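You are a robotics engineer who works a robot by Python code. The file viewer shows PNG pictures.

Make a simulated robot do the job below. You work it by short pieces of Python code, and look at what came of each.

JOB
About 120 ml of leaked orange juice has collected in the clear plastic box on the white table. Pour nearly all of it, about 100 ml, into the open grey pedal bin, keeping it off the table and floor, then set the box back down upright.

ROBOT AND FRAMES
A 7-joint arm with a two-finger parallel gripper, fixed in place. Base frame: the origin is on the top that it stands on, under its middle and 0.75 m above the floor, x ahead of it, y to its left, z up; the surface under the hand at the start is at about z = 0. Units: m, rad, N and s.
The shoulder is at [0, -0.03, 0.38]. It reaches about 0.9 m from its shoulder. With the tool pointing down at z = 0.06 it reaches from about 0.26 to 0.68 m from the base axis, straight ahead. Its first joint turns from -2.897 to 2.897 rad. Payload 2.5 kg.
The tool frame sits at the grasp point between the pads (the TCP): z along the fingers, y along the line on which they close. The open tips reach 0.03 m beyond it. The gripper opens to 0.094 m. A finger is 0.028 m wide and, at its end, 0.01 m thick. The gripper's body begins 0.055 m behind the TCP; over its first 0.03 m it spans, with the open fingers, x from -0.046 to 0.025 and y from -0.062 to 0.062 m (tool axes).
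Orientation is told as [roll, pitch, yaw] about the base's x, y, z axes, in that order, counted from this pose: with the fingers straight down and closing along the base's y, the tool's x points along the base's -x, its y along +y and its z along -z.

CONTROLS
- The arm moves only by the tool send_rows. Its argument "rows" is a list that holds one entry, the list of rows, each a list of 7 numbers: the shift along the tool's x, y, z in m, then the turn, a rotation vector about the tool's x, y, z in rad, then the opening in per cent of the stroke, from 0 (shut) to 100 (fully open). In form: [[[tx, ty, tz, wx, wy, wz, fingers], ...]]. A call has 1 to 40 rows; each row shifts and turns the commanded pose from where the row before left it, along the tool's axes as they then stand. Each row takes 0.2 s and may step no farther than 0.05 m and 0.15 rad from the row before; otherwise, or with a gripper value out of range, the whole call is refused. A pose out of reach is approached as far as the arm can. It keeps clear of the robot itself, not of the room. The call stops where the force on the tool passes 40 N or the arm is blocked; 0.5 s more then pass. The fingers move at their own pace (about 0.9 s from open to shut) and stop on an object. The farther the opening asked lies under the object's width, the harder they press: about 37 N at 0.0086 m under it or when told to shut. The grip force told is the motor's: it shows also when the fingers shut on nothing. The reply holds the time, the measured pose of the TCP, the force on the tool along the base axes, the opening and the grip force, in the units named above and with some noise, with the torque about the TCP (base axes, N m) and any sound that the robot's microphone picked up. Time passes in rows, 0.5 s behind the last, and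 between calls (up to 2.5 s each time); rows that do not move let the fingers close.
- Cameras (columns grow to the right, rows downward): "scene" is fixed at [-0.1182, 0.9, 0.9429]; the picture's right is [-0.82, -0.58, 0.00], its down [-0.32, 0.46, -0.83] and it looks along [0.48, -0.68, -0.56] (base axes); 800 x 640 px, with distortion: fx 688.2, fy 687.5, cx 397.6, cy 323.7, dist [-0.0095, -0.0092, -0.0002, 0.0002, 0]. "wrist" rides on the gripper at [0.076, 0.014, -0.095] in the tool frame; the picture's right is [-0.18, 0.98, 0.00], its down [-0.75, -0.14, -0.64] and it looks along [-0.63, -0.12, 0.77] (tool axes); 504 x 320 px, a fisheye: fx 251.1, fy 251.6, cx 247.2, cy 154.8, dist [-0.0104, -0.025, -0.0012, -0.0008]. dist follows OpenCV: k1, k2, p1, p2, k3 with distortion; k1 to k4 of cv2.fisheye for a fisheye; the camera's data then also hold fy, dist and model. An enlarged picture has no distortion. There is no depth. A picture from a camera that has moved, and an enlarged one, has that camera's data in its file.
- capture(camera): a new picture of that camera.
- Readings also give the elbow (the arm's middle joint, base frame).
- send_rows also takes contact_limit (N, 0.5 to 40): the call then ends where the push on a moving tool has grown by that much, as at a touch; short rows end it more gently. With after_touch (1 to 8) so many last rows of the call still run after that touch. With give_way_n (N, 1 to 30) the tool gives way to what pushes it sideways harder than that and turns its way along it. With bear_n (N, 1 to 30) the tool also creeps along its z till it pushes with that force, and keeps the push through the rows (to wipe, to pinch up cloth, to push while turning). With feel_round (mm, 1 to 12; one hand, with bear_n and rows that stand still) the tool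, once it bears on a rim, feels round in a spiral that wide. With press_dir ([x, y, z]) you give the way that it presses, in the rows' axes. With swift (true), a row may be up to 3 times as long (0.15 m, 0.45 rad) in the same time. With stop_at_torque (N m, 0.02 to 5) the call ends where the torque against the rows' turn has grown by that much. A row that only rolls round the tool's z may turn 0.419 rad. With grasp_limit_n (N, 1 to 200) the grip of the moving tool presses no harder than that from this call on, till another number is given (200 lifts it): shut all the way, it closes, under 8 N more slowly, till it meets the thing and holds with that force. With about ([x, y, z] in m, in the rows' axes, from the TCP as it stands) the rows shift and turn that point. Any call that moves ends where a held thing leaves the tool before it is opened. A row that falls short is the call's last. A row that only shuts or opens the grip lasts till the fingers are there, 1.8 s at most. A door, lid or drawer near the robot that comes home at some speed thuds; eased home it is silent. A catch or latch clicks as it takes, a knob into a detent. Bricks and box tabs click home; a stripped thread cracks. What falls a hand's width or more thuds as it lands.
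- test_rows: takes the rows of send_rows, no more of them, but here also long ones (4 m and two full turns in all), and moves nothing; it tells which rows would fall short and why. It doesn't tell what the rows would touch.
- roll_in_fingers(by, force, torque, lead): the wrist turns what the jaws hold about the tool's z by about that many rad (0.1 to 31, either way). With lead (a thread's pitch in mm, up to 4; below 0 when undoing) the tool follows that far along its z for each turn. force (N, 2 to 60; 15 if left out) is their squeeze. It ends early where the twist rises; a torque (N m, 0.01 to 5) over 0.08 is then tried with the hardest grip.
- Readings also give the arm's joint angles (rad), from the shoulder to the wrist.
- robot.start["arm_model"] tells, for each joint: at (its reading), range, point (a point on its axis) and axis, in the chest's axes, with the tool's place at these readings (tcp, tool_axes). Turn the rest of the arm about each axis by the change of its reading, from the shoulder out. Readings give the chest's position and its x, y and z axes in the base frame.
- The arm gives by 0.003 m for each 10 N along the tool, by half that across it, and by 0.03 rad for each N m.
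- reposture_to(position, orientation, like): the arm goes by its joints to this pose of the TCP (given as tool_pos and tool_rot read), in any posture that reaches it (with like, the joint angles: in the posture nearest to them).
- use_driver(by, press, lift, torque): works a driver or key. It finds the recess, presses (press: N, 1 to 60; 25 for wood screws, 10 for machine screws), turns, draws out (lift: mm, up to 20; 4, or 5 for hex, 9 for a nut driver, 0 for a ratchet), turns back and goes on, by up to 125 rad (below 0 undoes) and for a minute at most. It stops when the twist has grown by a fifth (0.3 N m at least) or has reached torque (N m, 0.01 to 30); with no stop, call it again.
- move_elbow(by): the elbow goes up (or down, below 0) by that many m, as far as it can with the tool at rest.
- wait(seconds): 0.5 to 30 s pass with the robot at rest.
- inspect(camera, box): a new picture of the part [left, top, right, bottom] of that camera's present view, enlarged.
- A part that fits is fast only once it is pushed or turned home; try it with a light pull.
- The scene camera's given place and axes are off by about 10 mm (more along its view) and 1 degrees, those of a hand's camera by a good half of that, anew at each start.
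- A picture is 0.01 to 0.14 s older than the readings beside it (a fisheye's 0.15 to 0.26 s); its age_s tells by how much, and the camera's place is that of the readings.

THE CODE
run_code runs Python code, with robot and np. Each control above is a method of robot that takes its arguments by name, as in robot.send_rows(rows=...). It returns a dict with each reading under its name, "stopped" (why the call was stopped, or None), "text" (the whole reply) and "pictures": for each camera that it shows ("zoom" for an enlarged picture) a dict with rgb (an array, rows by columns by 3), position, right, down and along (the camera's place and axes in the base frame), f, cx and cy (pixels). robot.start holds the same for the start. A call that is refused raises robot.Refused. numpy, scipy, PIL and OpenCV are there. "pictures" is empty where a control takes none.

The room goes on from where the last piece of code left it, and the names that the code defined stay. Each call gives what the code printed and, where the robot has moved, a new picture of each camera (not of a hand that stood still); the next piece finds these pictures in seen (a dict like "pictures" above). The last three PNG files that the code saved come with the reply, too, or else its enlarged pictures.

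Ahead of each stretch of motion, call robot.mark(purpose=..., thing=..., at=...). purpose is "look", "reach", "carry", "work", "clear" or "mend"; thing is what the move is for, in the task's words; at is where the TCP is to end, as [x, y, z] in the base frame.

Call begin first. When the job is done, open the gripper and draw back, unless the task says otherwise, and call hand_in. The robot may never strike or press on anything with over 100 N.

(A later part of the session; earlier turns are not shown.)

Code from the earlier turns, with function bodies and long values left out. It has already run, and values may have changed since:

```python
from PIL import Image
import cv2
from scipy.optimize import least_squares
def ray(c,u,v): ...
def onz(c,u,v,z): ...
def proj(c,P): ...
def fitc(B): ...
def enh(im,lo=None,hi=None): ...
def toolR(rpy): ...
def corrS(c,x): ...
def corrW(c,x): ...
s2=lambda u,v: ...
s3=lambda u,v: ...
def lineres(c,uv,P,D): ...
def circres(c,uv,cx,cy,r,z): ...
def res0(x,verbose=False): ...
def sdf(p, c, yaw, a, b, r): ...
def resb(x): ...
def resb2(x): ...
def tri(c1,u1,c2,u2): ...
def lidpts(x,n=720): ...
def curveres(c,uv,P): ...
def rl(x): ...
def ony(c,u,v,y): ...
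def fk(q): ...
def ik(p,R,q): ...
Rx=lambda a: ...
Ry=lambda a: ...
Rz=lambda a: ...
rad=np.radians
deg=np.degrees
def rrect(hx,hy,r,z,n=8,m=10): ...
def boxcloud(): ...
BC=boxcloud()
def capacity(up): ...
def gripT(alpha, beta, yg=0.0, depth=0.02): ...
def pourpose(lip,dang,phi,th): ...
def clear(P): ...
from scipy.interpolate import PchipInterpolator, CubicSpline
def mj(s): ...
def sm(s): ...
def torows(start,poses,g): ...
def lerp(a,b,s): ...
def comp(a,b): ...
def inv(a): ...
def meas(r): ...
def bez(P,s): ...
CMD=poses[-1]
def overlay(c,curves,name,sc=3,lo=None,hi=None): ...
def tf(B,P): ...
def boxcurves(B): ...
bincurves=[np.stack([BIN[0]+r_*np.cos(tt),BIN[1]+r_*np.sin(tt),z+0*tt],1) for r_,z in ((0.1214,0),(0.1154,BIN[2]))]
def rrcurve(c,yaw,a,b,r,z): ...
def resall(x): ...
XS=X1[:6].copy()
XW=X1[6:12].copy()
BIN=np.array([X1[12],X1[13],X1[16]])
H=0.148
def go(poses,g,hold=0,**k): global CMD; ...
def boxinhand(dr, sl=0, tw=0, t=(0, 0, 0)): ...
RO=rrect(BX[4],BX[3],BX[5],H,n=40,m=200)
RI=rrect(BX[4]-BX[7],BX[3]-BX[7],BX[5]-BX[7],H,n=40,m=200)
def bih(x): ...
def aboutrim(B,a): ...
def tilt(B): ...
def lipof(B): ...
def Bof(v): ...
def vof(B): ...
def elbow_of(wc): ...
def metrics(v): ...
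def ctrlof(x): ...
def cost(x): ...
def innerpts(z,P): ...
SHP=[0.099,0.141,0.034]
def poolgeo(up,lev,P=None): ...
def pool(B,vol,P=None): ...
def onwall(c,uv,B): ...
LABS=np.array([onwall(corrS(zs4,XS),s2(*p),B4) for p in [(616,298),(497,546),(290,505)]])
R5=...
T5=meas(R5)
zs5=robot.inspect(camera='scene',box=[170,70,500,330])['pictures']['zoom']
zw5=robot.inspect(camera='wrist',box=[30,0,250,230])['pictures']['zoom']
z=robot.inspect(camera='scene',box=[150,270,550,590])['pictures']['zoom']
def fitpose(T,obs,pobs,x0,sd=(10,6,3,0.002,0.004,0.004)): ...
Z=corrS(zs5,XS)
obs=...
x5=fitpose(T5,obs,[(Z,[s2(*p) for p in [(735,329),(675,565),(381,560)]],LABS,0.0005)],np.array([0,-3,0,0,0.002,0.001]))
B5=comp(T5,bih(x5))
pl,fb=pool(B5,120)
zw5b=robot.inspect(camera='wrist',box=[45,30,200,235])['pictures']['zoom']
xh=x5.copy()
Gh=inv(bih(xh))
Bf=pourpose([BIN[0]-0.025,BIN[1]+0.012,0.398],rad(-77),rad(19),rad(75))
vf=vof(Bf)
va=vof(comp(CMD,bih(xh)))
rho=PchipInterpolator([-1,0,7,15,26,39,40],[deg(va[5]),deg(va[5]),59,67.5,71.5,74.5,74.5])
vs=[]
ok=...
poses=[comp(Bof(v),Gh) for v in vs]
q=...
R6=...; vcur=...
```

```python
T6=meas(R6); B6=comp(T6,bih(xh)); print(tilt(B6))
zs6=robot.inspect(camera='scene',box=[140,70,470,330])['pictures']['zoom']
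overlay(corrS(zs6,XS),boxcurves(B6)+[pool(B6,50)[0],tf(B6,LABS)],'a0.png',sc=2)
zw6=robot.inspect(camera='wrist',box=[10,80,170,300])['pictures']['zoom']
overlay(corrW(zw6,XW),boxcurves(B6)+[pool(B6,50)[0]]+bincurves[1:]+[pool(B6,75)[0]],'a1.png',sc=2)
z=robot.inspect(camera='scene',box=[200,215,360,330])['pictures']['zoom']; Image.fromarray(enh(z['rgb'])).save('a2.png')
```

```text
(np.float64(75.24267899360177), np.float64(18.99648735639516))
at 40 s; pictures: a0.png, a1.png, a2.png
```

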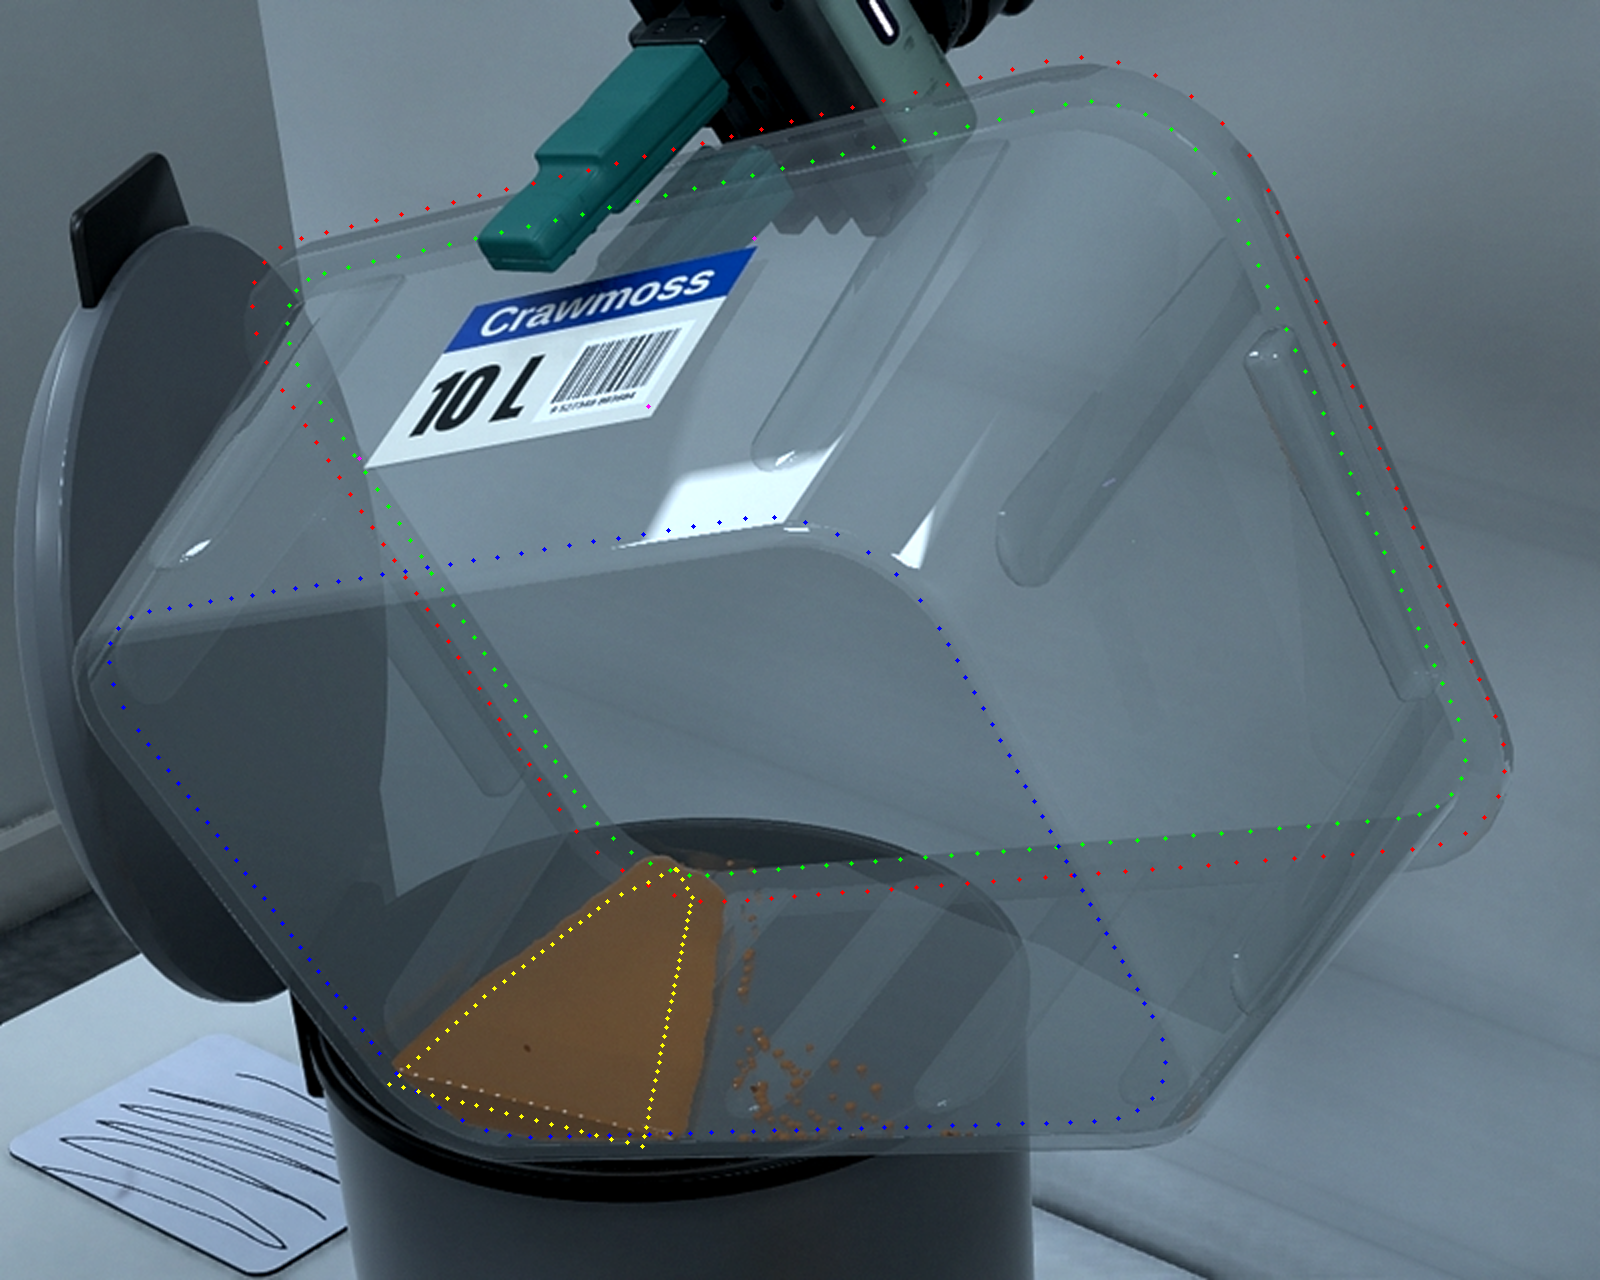

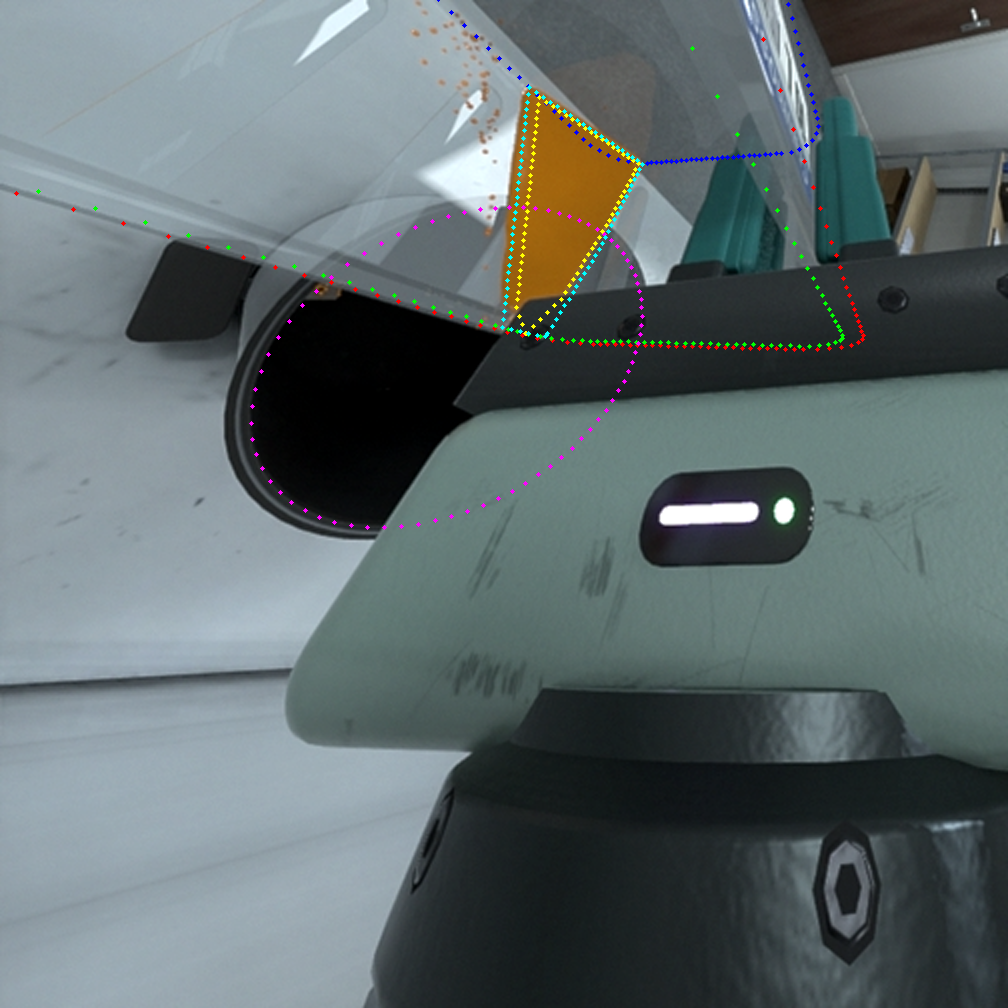

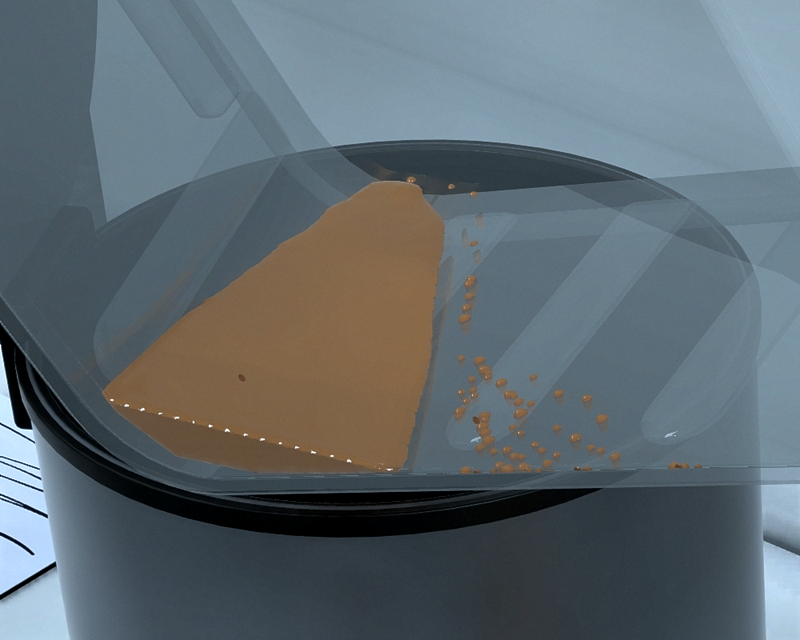

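```python
Z=corrW(zw6,XW)
for z_ in (0.346,0.2,0.1,0.01): print(z_,onz(Z,*s2(322,292),z_)-BIN)
print(Z['position']-BIN)
for hd in (0.002,0.003,0.004):
    o=[]
    for rh in (74.5,76,77,78,79,80,81,82,83,84):
        v=vcur.copy(); v[5]=rad(rh); B=Bof(v); up=B[1].T@[0,0,1]; o.append((rh,round(poolgeo(up,(innerpts(H,SHP)@up).min()+hd)[0])))
    print(hd,o)
z=robot.inspect(camera='wrist',box=[10,165,90,245])['pictures']['zoom']; Image.fromarray(cv2.resize(enh(z['rgb']),None,fx=2,fy=2,interpolation=cv2.INTER_CUBIC)).save('a0.png')
z=robot.inspect(camera='scene',box=[150,270,550,590])['pictures']['zoom']; Image.fromarray(enh(z['rgb'])).save('a1.png')
```

```text
0.346 [-0.1112 -0.0131  0.0002]
0.2 [-0.0891 -0.0241 -0.1458]
0.1 [-0.074  -0.0316 -0.2458]
0.01 [-0.0604 -0.0384 -0.3358]
[-0.1685  0.0155  0.3793]
0.002 [(74.5, 66), (76, 47), (77, 37), (78, 27), (79, 19), (80, 12), (81, 6), (82, 2), (83, 1), (84, 0)]
0.003 [(74.5, 75), (76, 56), (77, 44), (78, 34), (79, 25), (80, 17), (81, 11), (82, 5), (83, 2), (84, 1)]
0.004 [(74.5, 85), (76, 64), (77, 52), (78, 41), (79, 31), (80, 23), (81, 16), (82, 9), (83, 5), (84, 3)]
at 43 s; pictures: a0.png, a1.png
```

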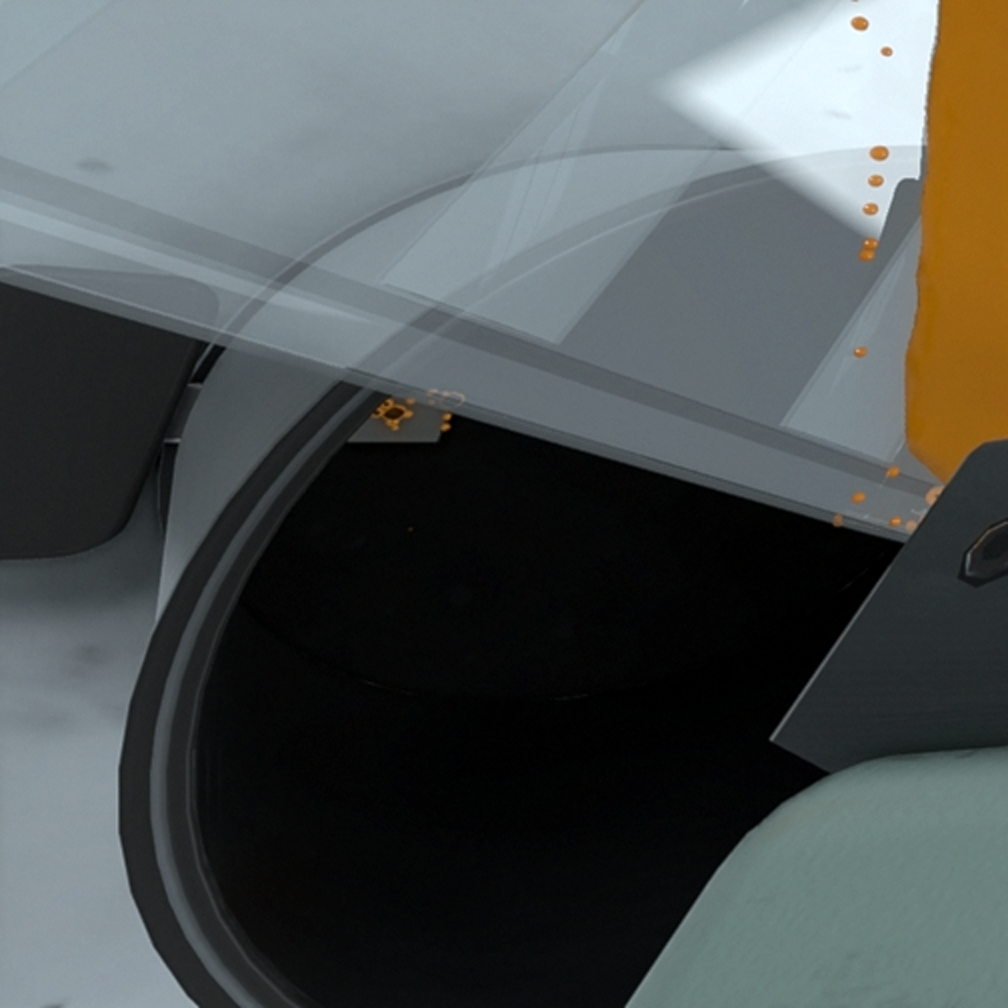

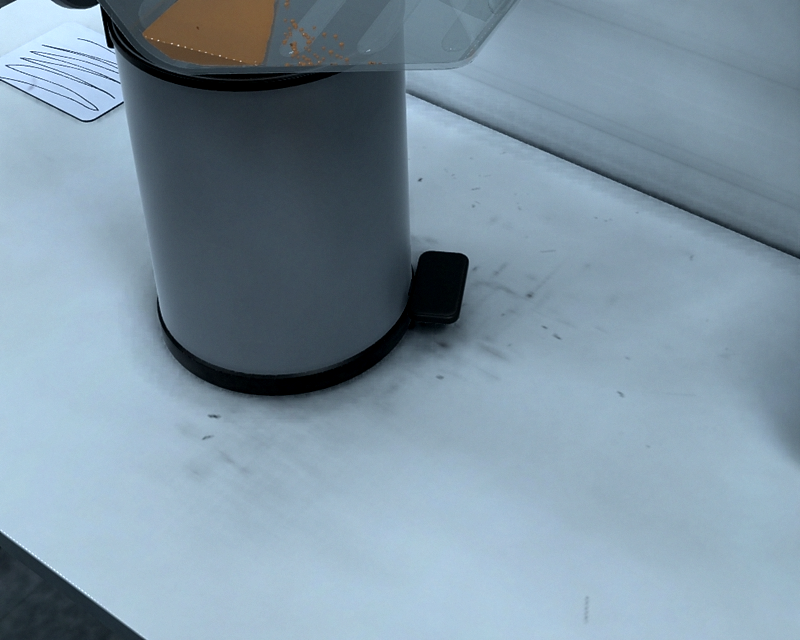

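```python
LP=tf(inv(Bof(vcur)),lipof(Bof(vcur)))
def tilt_to(v,rh,dz=0):
    w=v.copy(); w[5]=rh; w[:3]+=tf(Bof(v),LP)-tf(Bof(w),LP)+[0,0,dz]; return w
vs=[tilt_to(vcur,vcur[5]+(rad(80.5)-vcur[5])*s_,-0.008*s_) for s_ in sm(np.linspace(0,1,19)[1:])]
print(np.round(metrics(vs[-1]),3),lipof(Bof(vs[-1]))-BIN)
poses=[comp(Bof(v),Gh) for v in vs]
robot.mark(purpose='work',thing='orange juice into the grey pedal bin',at=[float(v) for v in poses[-1][0]])
r=go(poses,0,hold=8); vcur=vs[-1].copy()
r=robot.wait(seconds=2); print(r['text']); R7=r
T7=meas(R7); B7=comp(T7,bih(xh)); print(tilt(B7))
zs7=robot.inspect(camera='scene',box=[200,215,360,330])['pictures']['zoom']
zw7=robot.inspect(camera='wrist',box=[50,90,170,240])['pictures']['zoom']
pls=[pool(B7,v)[0] for v in (10,20,30)]
overlay(corrS(zs7,XS),pls,'a0.png',sc=2); overlay(corrW(zw7,XW),pls,'a1.png',sc=2)
```

```text
[0.044 0.049 0.617 0.248 0.384] [-0.0266  0.0152  0.0522]
time: 48.7
tool_pos: [0.5165, 0.2722, 0.649]
tool_rot: [1.208, 0.236, -0.153]
contact_force: [-0.2, 0.1, -7.1]
mean force: [-0.1, -0.09, -5.88]
wrist_torque: [-0.2, -0.29, 0.01]
width: 0.0181
gripper_force: 34.0
joint angles: [0.127, 0.492, 0.572, 1.157, 0.927, 1.141, 0.414]
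elbow: [0.1998, -0.0357, 0.6892]
joints allow a turn about the tool's z of: [2.618, -4.363]
chest position: [0.0012, -0.0003, 0.3794]
chest axes: [[1.0, 0.0, -0.0001], [0.0, 1.0, -0.0001], [0.0001, 0.0001, 1.0]]
err [ 0.0001  0.0006 -0.0011] [-0.0049 -0.0003  0.0019]
time: 50.8
tool_pos: [0.5165, 0.2722, 0.649]
tool_rot: [1.208, 0.236, -0.153]
contact_force: [-0.2, 0.2, -5.8]
mean force: [0.02, -0.04, -5.8]
wrist_torque: [-0.21, -0.25, -0.02]
width: 0.0181
gripper_force: 35.2
joint angles: [0.127, 0.492, 0.572, 1.157, 0.927, 1.141, 0.412]
elbow: [0.1998, -0.0357, 0.6892]
chest position: [0.0012, -0.0003, 0.3794]
chest axes: [[1.0, 0.0, -0.0001], [0.0, 1.0, -0.0001], [0.0001, 0.0001, 1.0]]
(np.float64(80.70493958932691), np.float64(18.60251595291219))
at 51 s; pictures: scene, wrist, a0.png, a1.png
```

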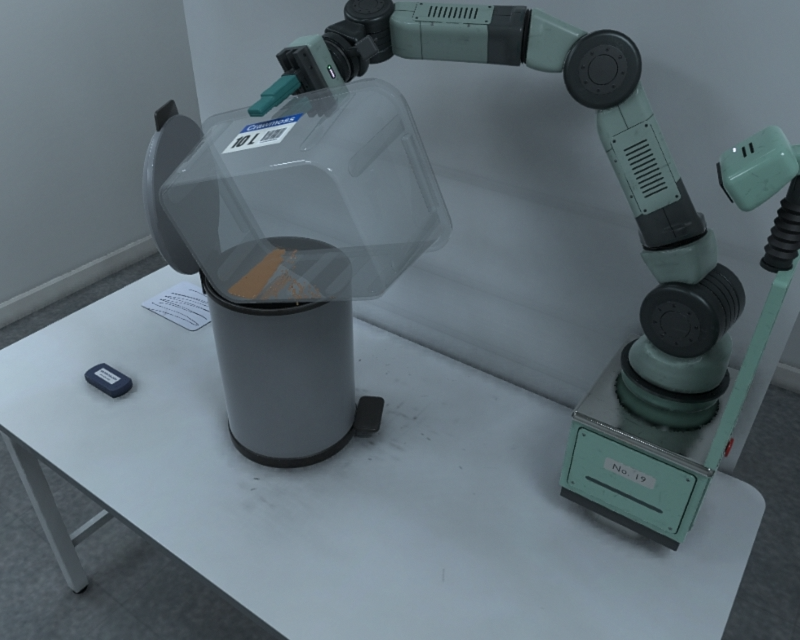

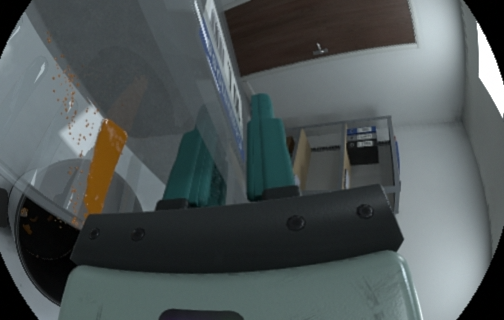

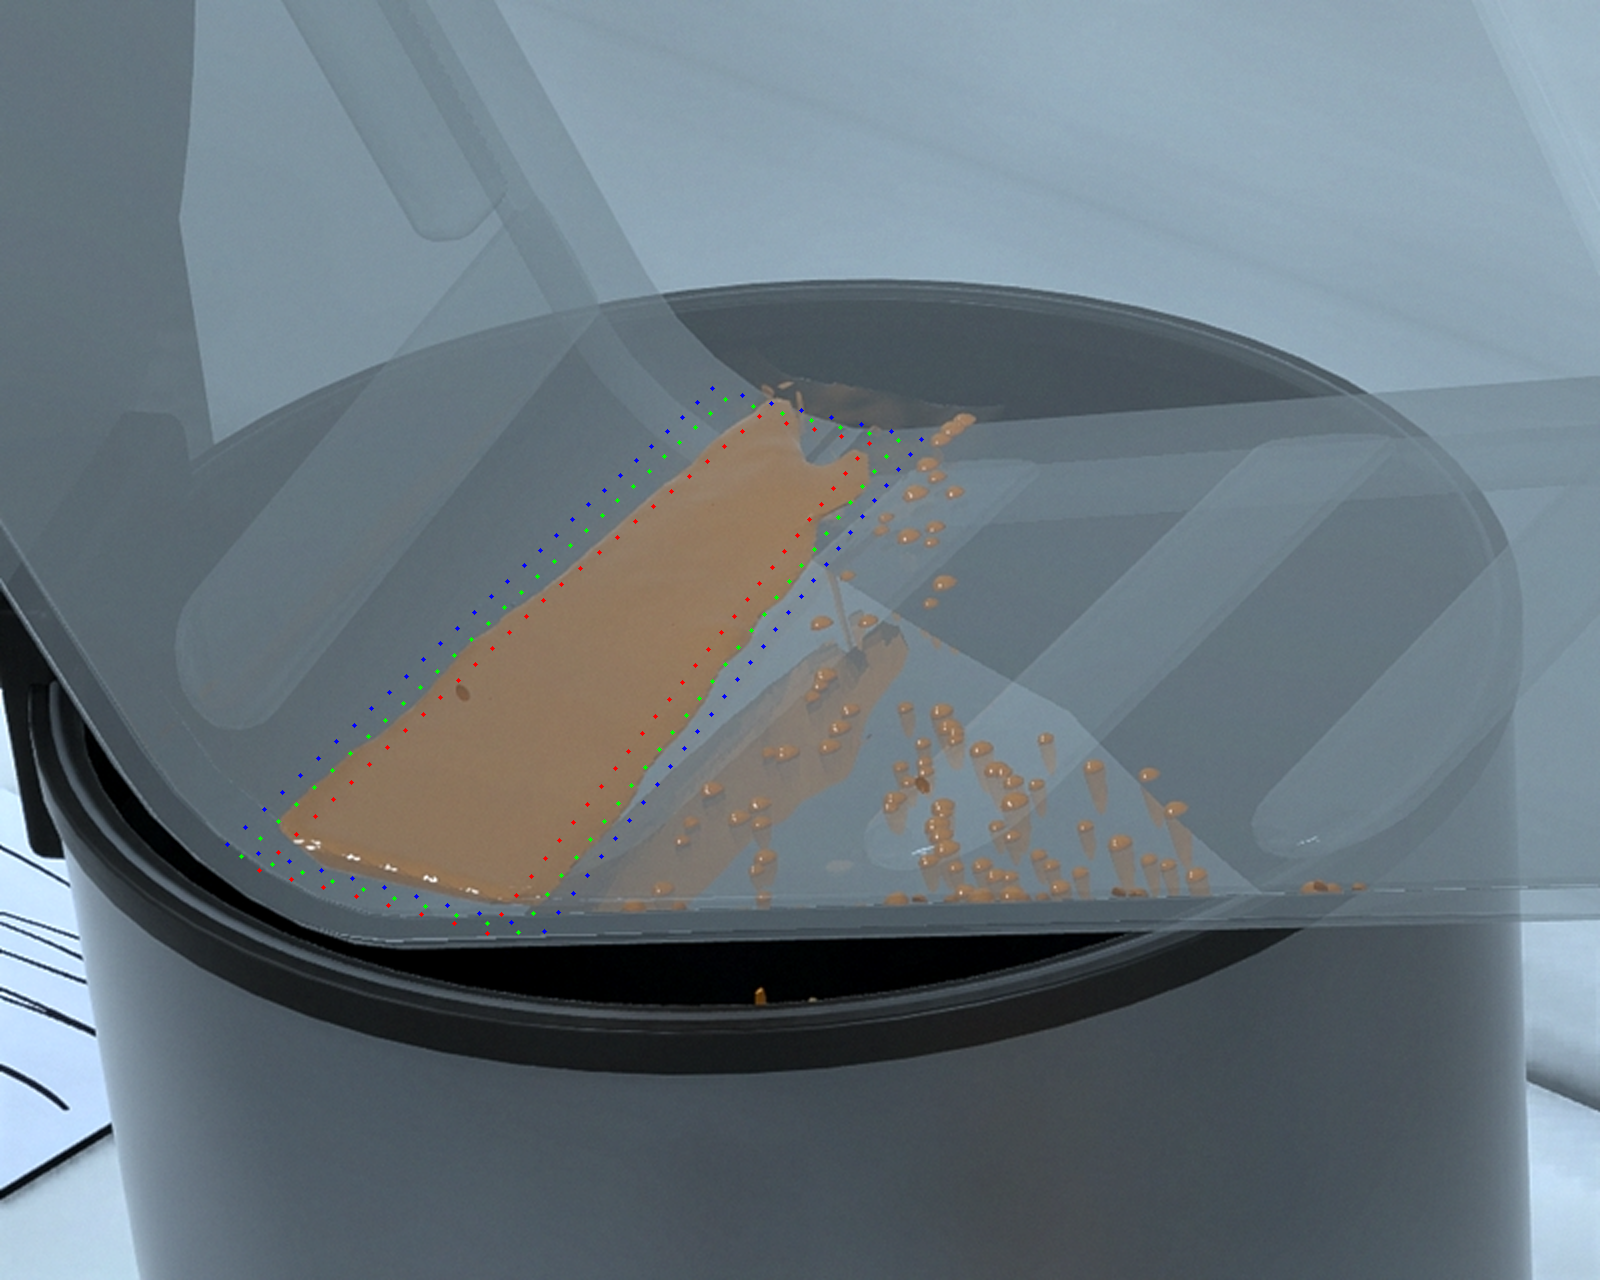

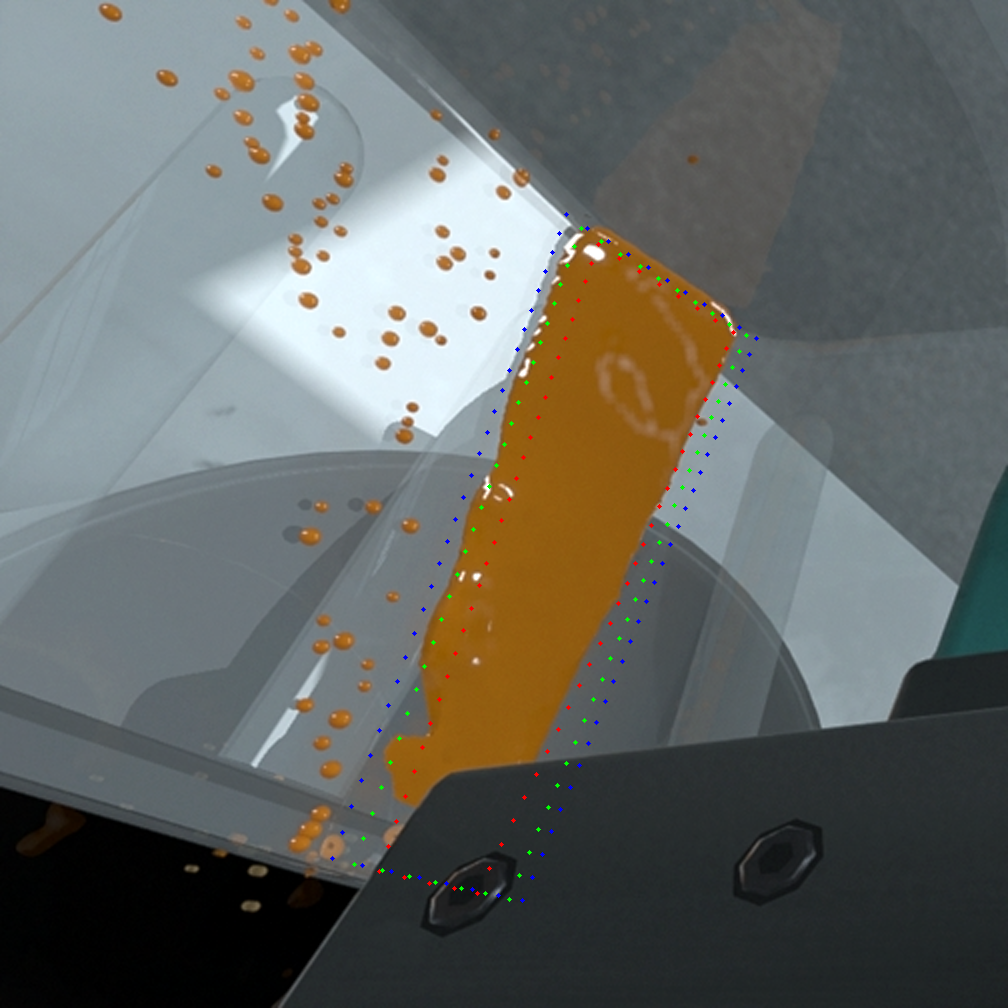

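```python
vs=[tilt_to(vcur,vcur[5]+(rad(81.4)-vcur[5])*s_,0) for s_ in sm(np.linspace(0,1,5)[1:])]
poses=[comp(Bof(v),Gh) for v in vs]
r=go(poses,0,hold=10); vcur=vs[-1].copy(); R8=r
T8=meas(R8); B8=comp(T8,bih(xh)); print(tilt(B8))
zs8=robot.inspect(camera='scene',box=[200,215,360,330])['pictures']['zoom']
zw8=robot.inspect(camera='wrist',box=[50,90,170,240])['pictures']['zoom']
pls=[pool(B8,v)[0] for v in (5,10,20)]
overlay(corrS(zs8,XS),pls,'a0.png',sc=2); overlay(corrW(zw8,XW),pls,'a1.png',sc=2)
```

```text
time: 56.3
tool_pos: [0.519, 0.2683, 0.651]
tool_rot: [1.223, 0.243, -0.159]
contact_force: [-0.2, -0.5, -6.7]
mean force: [-0.02, -0.19, -5.67]
wrist_torque: [-0.22, -0.29, -0.01]
width: 0.0181
gripper_force: 34.4
joint angles: [0.143, 0.489, 0.578, 1.173, 0.948, 1.134, 0.4]
elbow: [0.1985, -0.0386, 0.6872]
joints allow a turn about the tool's z of: [2.618, -4.363]
chest position: [0.0012, -0.0003, 0.3794]
chest axes: [[1.0, 0.0, -0.0001], [0.0, 1.0, -0.0001], [0.0001, 0.0001, 1.0]]
err [0.0018 0.0001 0.0001] [-0.0042  0.0023 -0.0027]
(np.float64(81.62618279869922), np.float64(18.699751997058858))
at 56 s; pictures: scene, wrist, a0.png, a1.png
```

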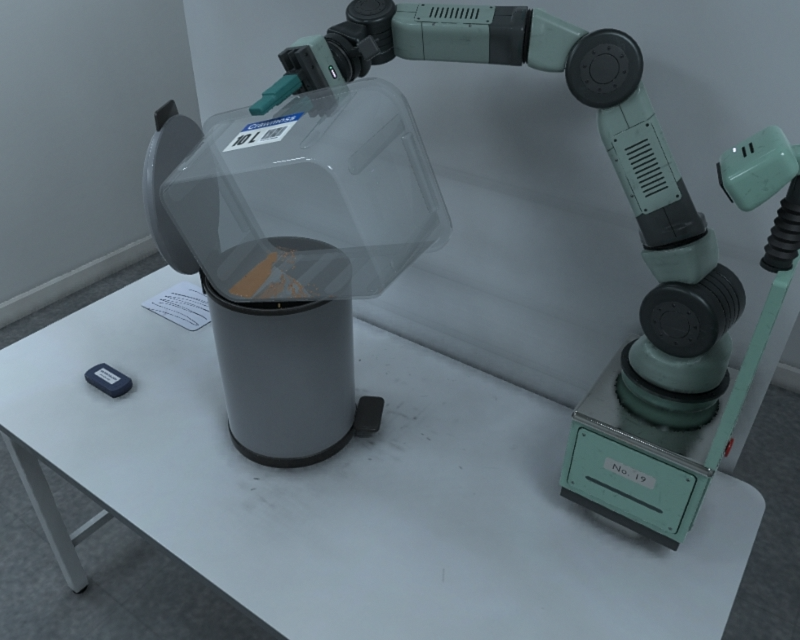

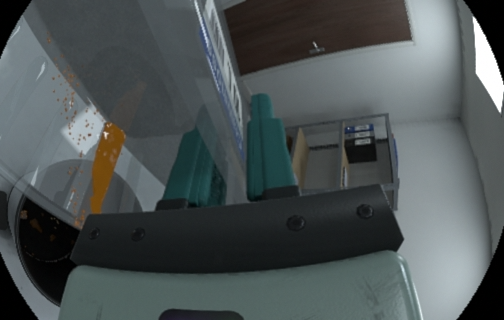

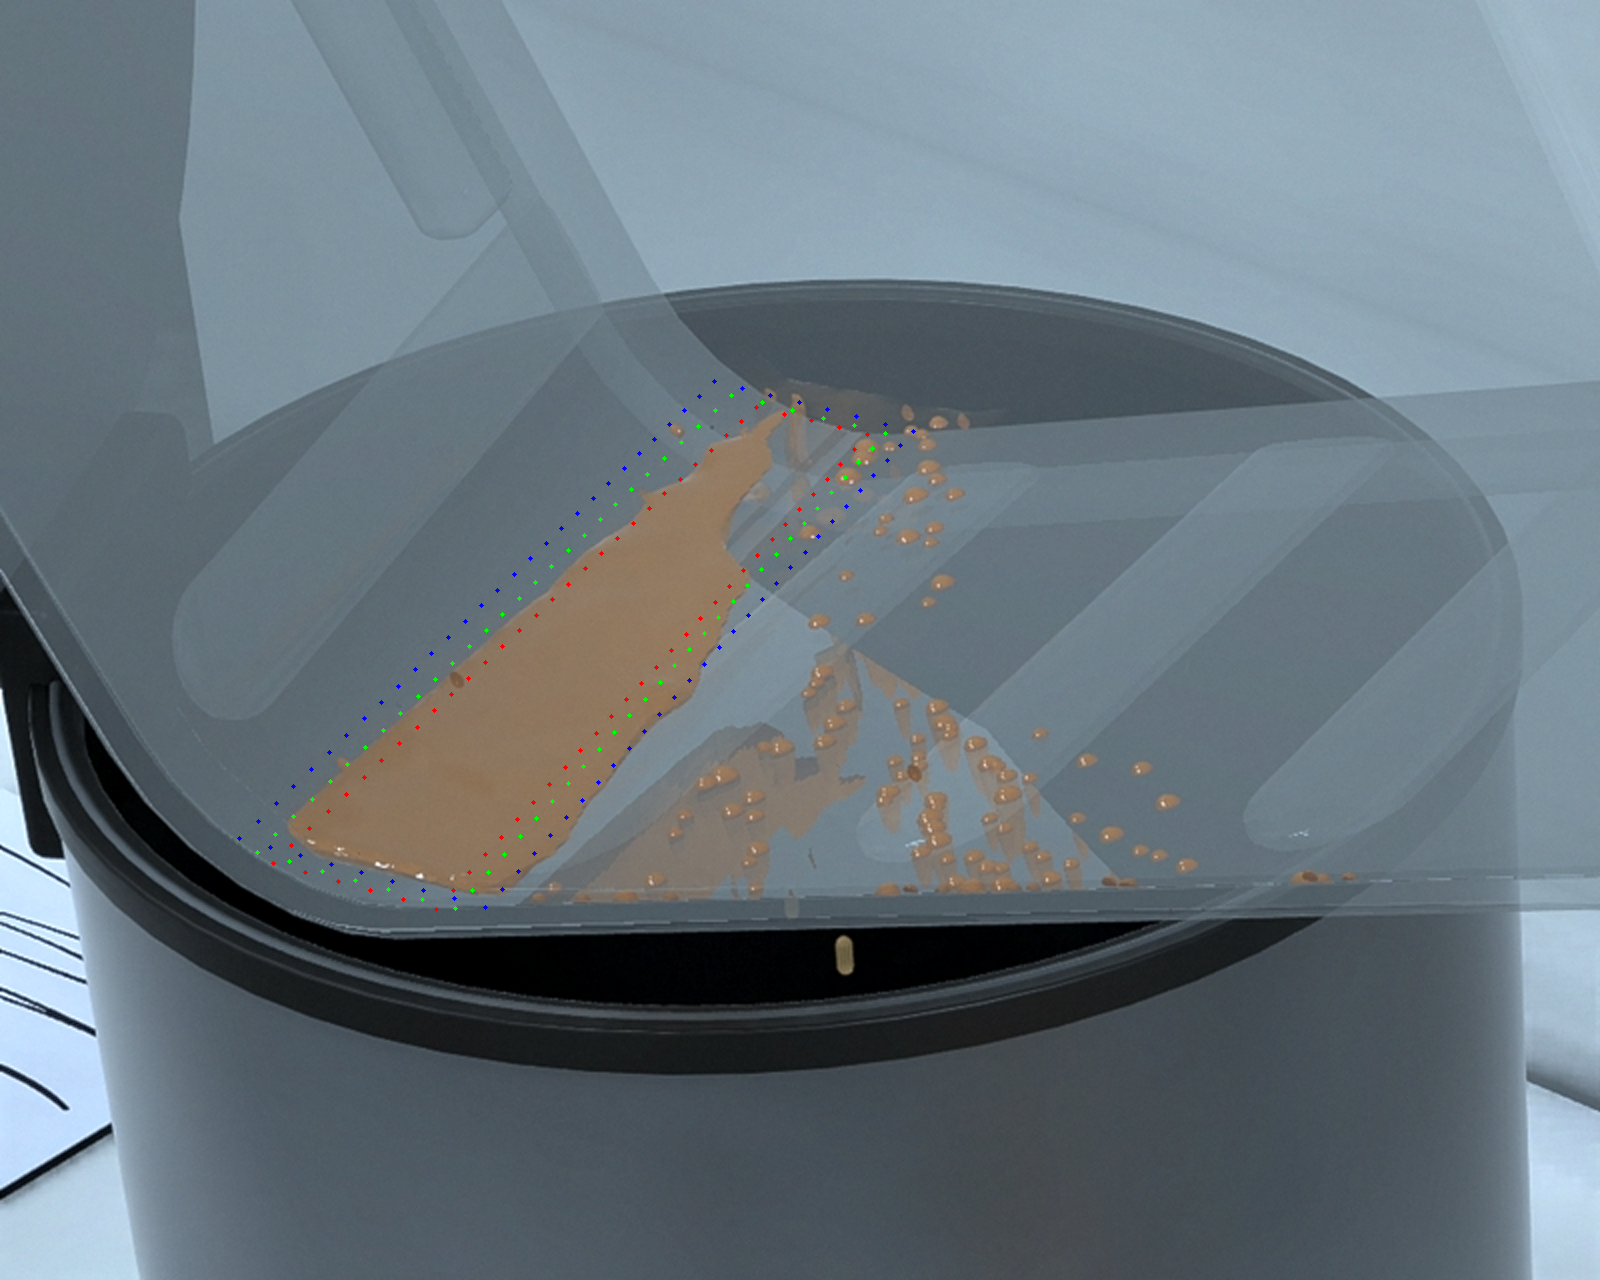

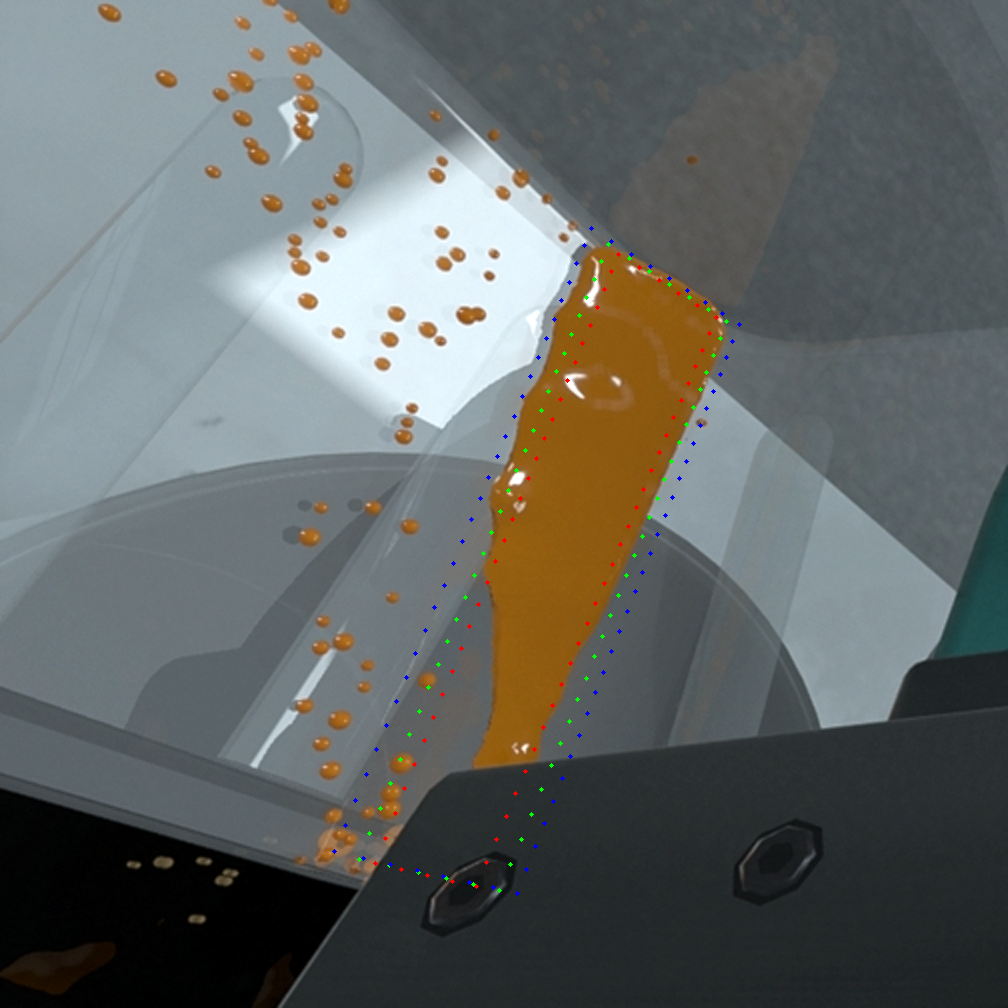

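```python
vb=np.array([0.490,0.284,0.660,rad(97),rad(14),rad(58)])
cd=[vcur,(vcur+vb)/2+[0.004,0.012,0.006,0,0,0],vb]
vs=[bez(cd,s_) for s_ in sm(np.linspace(0,1,12)[1:])]
M=np.array([metrics(v) for v in vs]); print(M.min(0),M.max(0),[np.round(tf(Bof(v),LP)-BIN,3) for v in vs[::2]])
if M[:,0].min()>0.024 and M[:,1].min()>0.035:
    poses=[comp(Bof(v),Gh) for v in vs]
    robot.mark(purpose='work',thing='clear plastic box',at=[float(v) for v in poses[-1][0]])
    r=go(poses,0,hold=5); vcur=vb.copy(); R9=r
    B9=comp(meas(R9),bih(xh))
    zs9=robot.inspect(camera='scene',box=[200,170,380,320])['pictures']['zoom']
    zw9=robot.inspect(camera='wrist',box=[50,80,170,240])['pictures']['zoom']
    pls=[pool(B9,v)[0] for v in (5,10,20)]
    overlay(corrS(zs9,XS),pls,'a0.png',sc=2); overlay(corrW(zw9,XW),pls,'a1.png',sc=2)
```

```text
[0.0301 0.0488 0.6167 0.2409 0.375 ] [0.0448 0.0638 0.6501 0.2478 0.3886] [array([-0.026,  0.014,  0.053]), array([-0.023,  0.008,  0.058]), array([-0.019, -0.004,  0.068]), array([-0.016, -0.019,  0.078]), array([-0.014, -0.033,  0.088]), array([-0.013, -0.039,  0.092])]
time: 59.8
tool_pos: [0.493, 0.2928, 0.6474]
tool_rot: [0.859, 0.063, -0.113]
contact_force: [-1.6, -0.6, -4.6]
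mean force: [-0.25, 0.19, -5.41]
wrist_torque: [0.08, -0.18, -0.02]
width: 0.0181
gripper_force: 34.6
joint angles: [-0.099, 0.496, 0.449, 0.929, 0.538, 1.316, 0.578]
elbow: [0.2, 0.0068, 0.6859]
joints allow a turn about the tool's z of: [2.443, -4.014]
chest position: [0.0012, -0.0003, 0.3794]
chest axes: [[1.0, 0.0, -0.0001], [0.0, 1.0, -0.0001], [0.0001, 0.0001, 1.0]]
err [ 0.0003 -0.0014 -0.    ] [-0.0058 -0.0017 -0.0006]
at 60 s; pictures: scene, wrist, a0.png, a1.png
```

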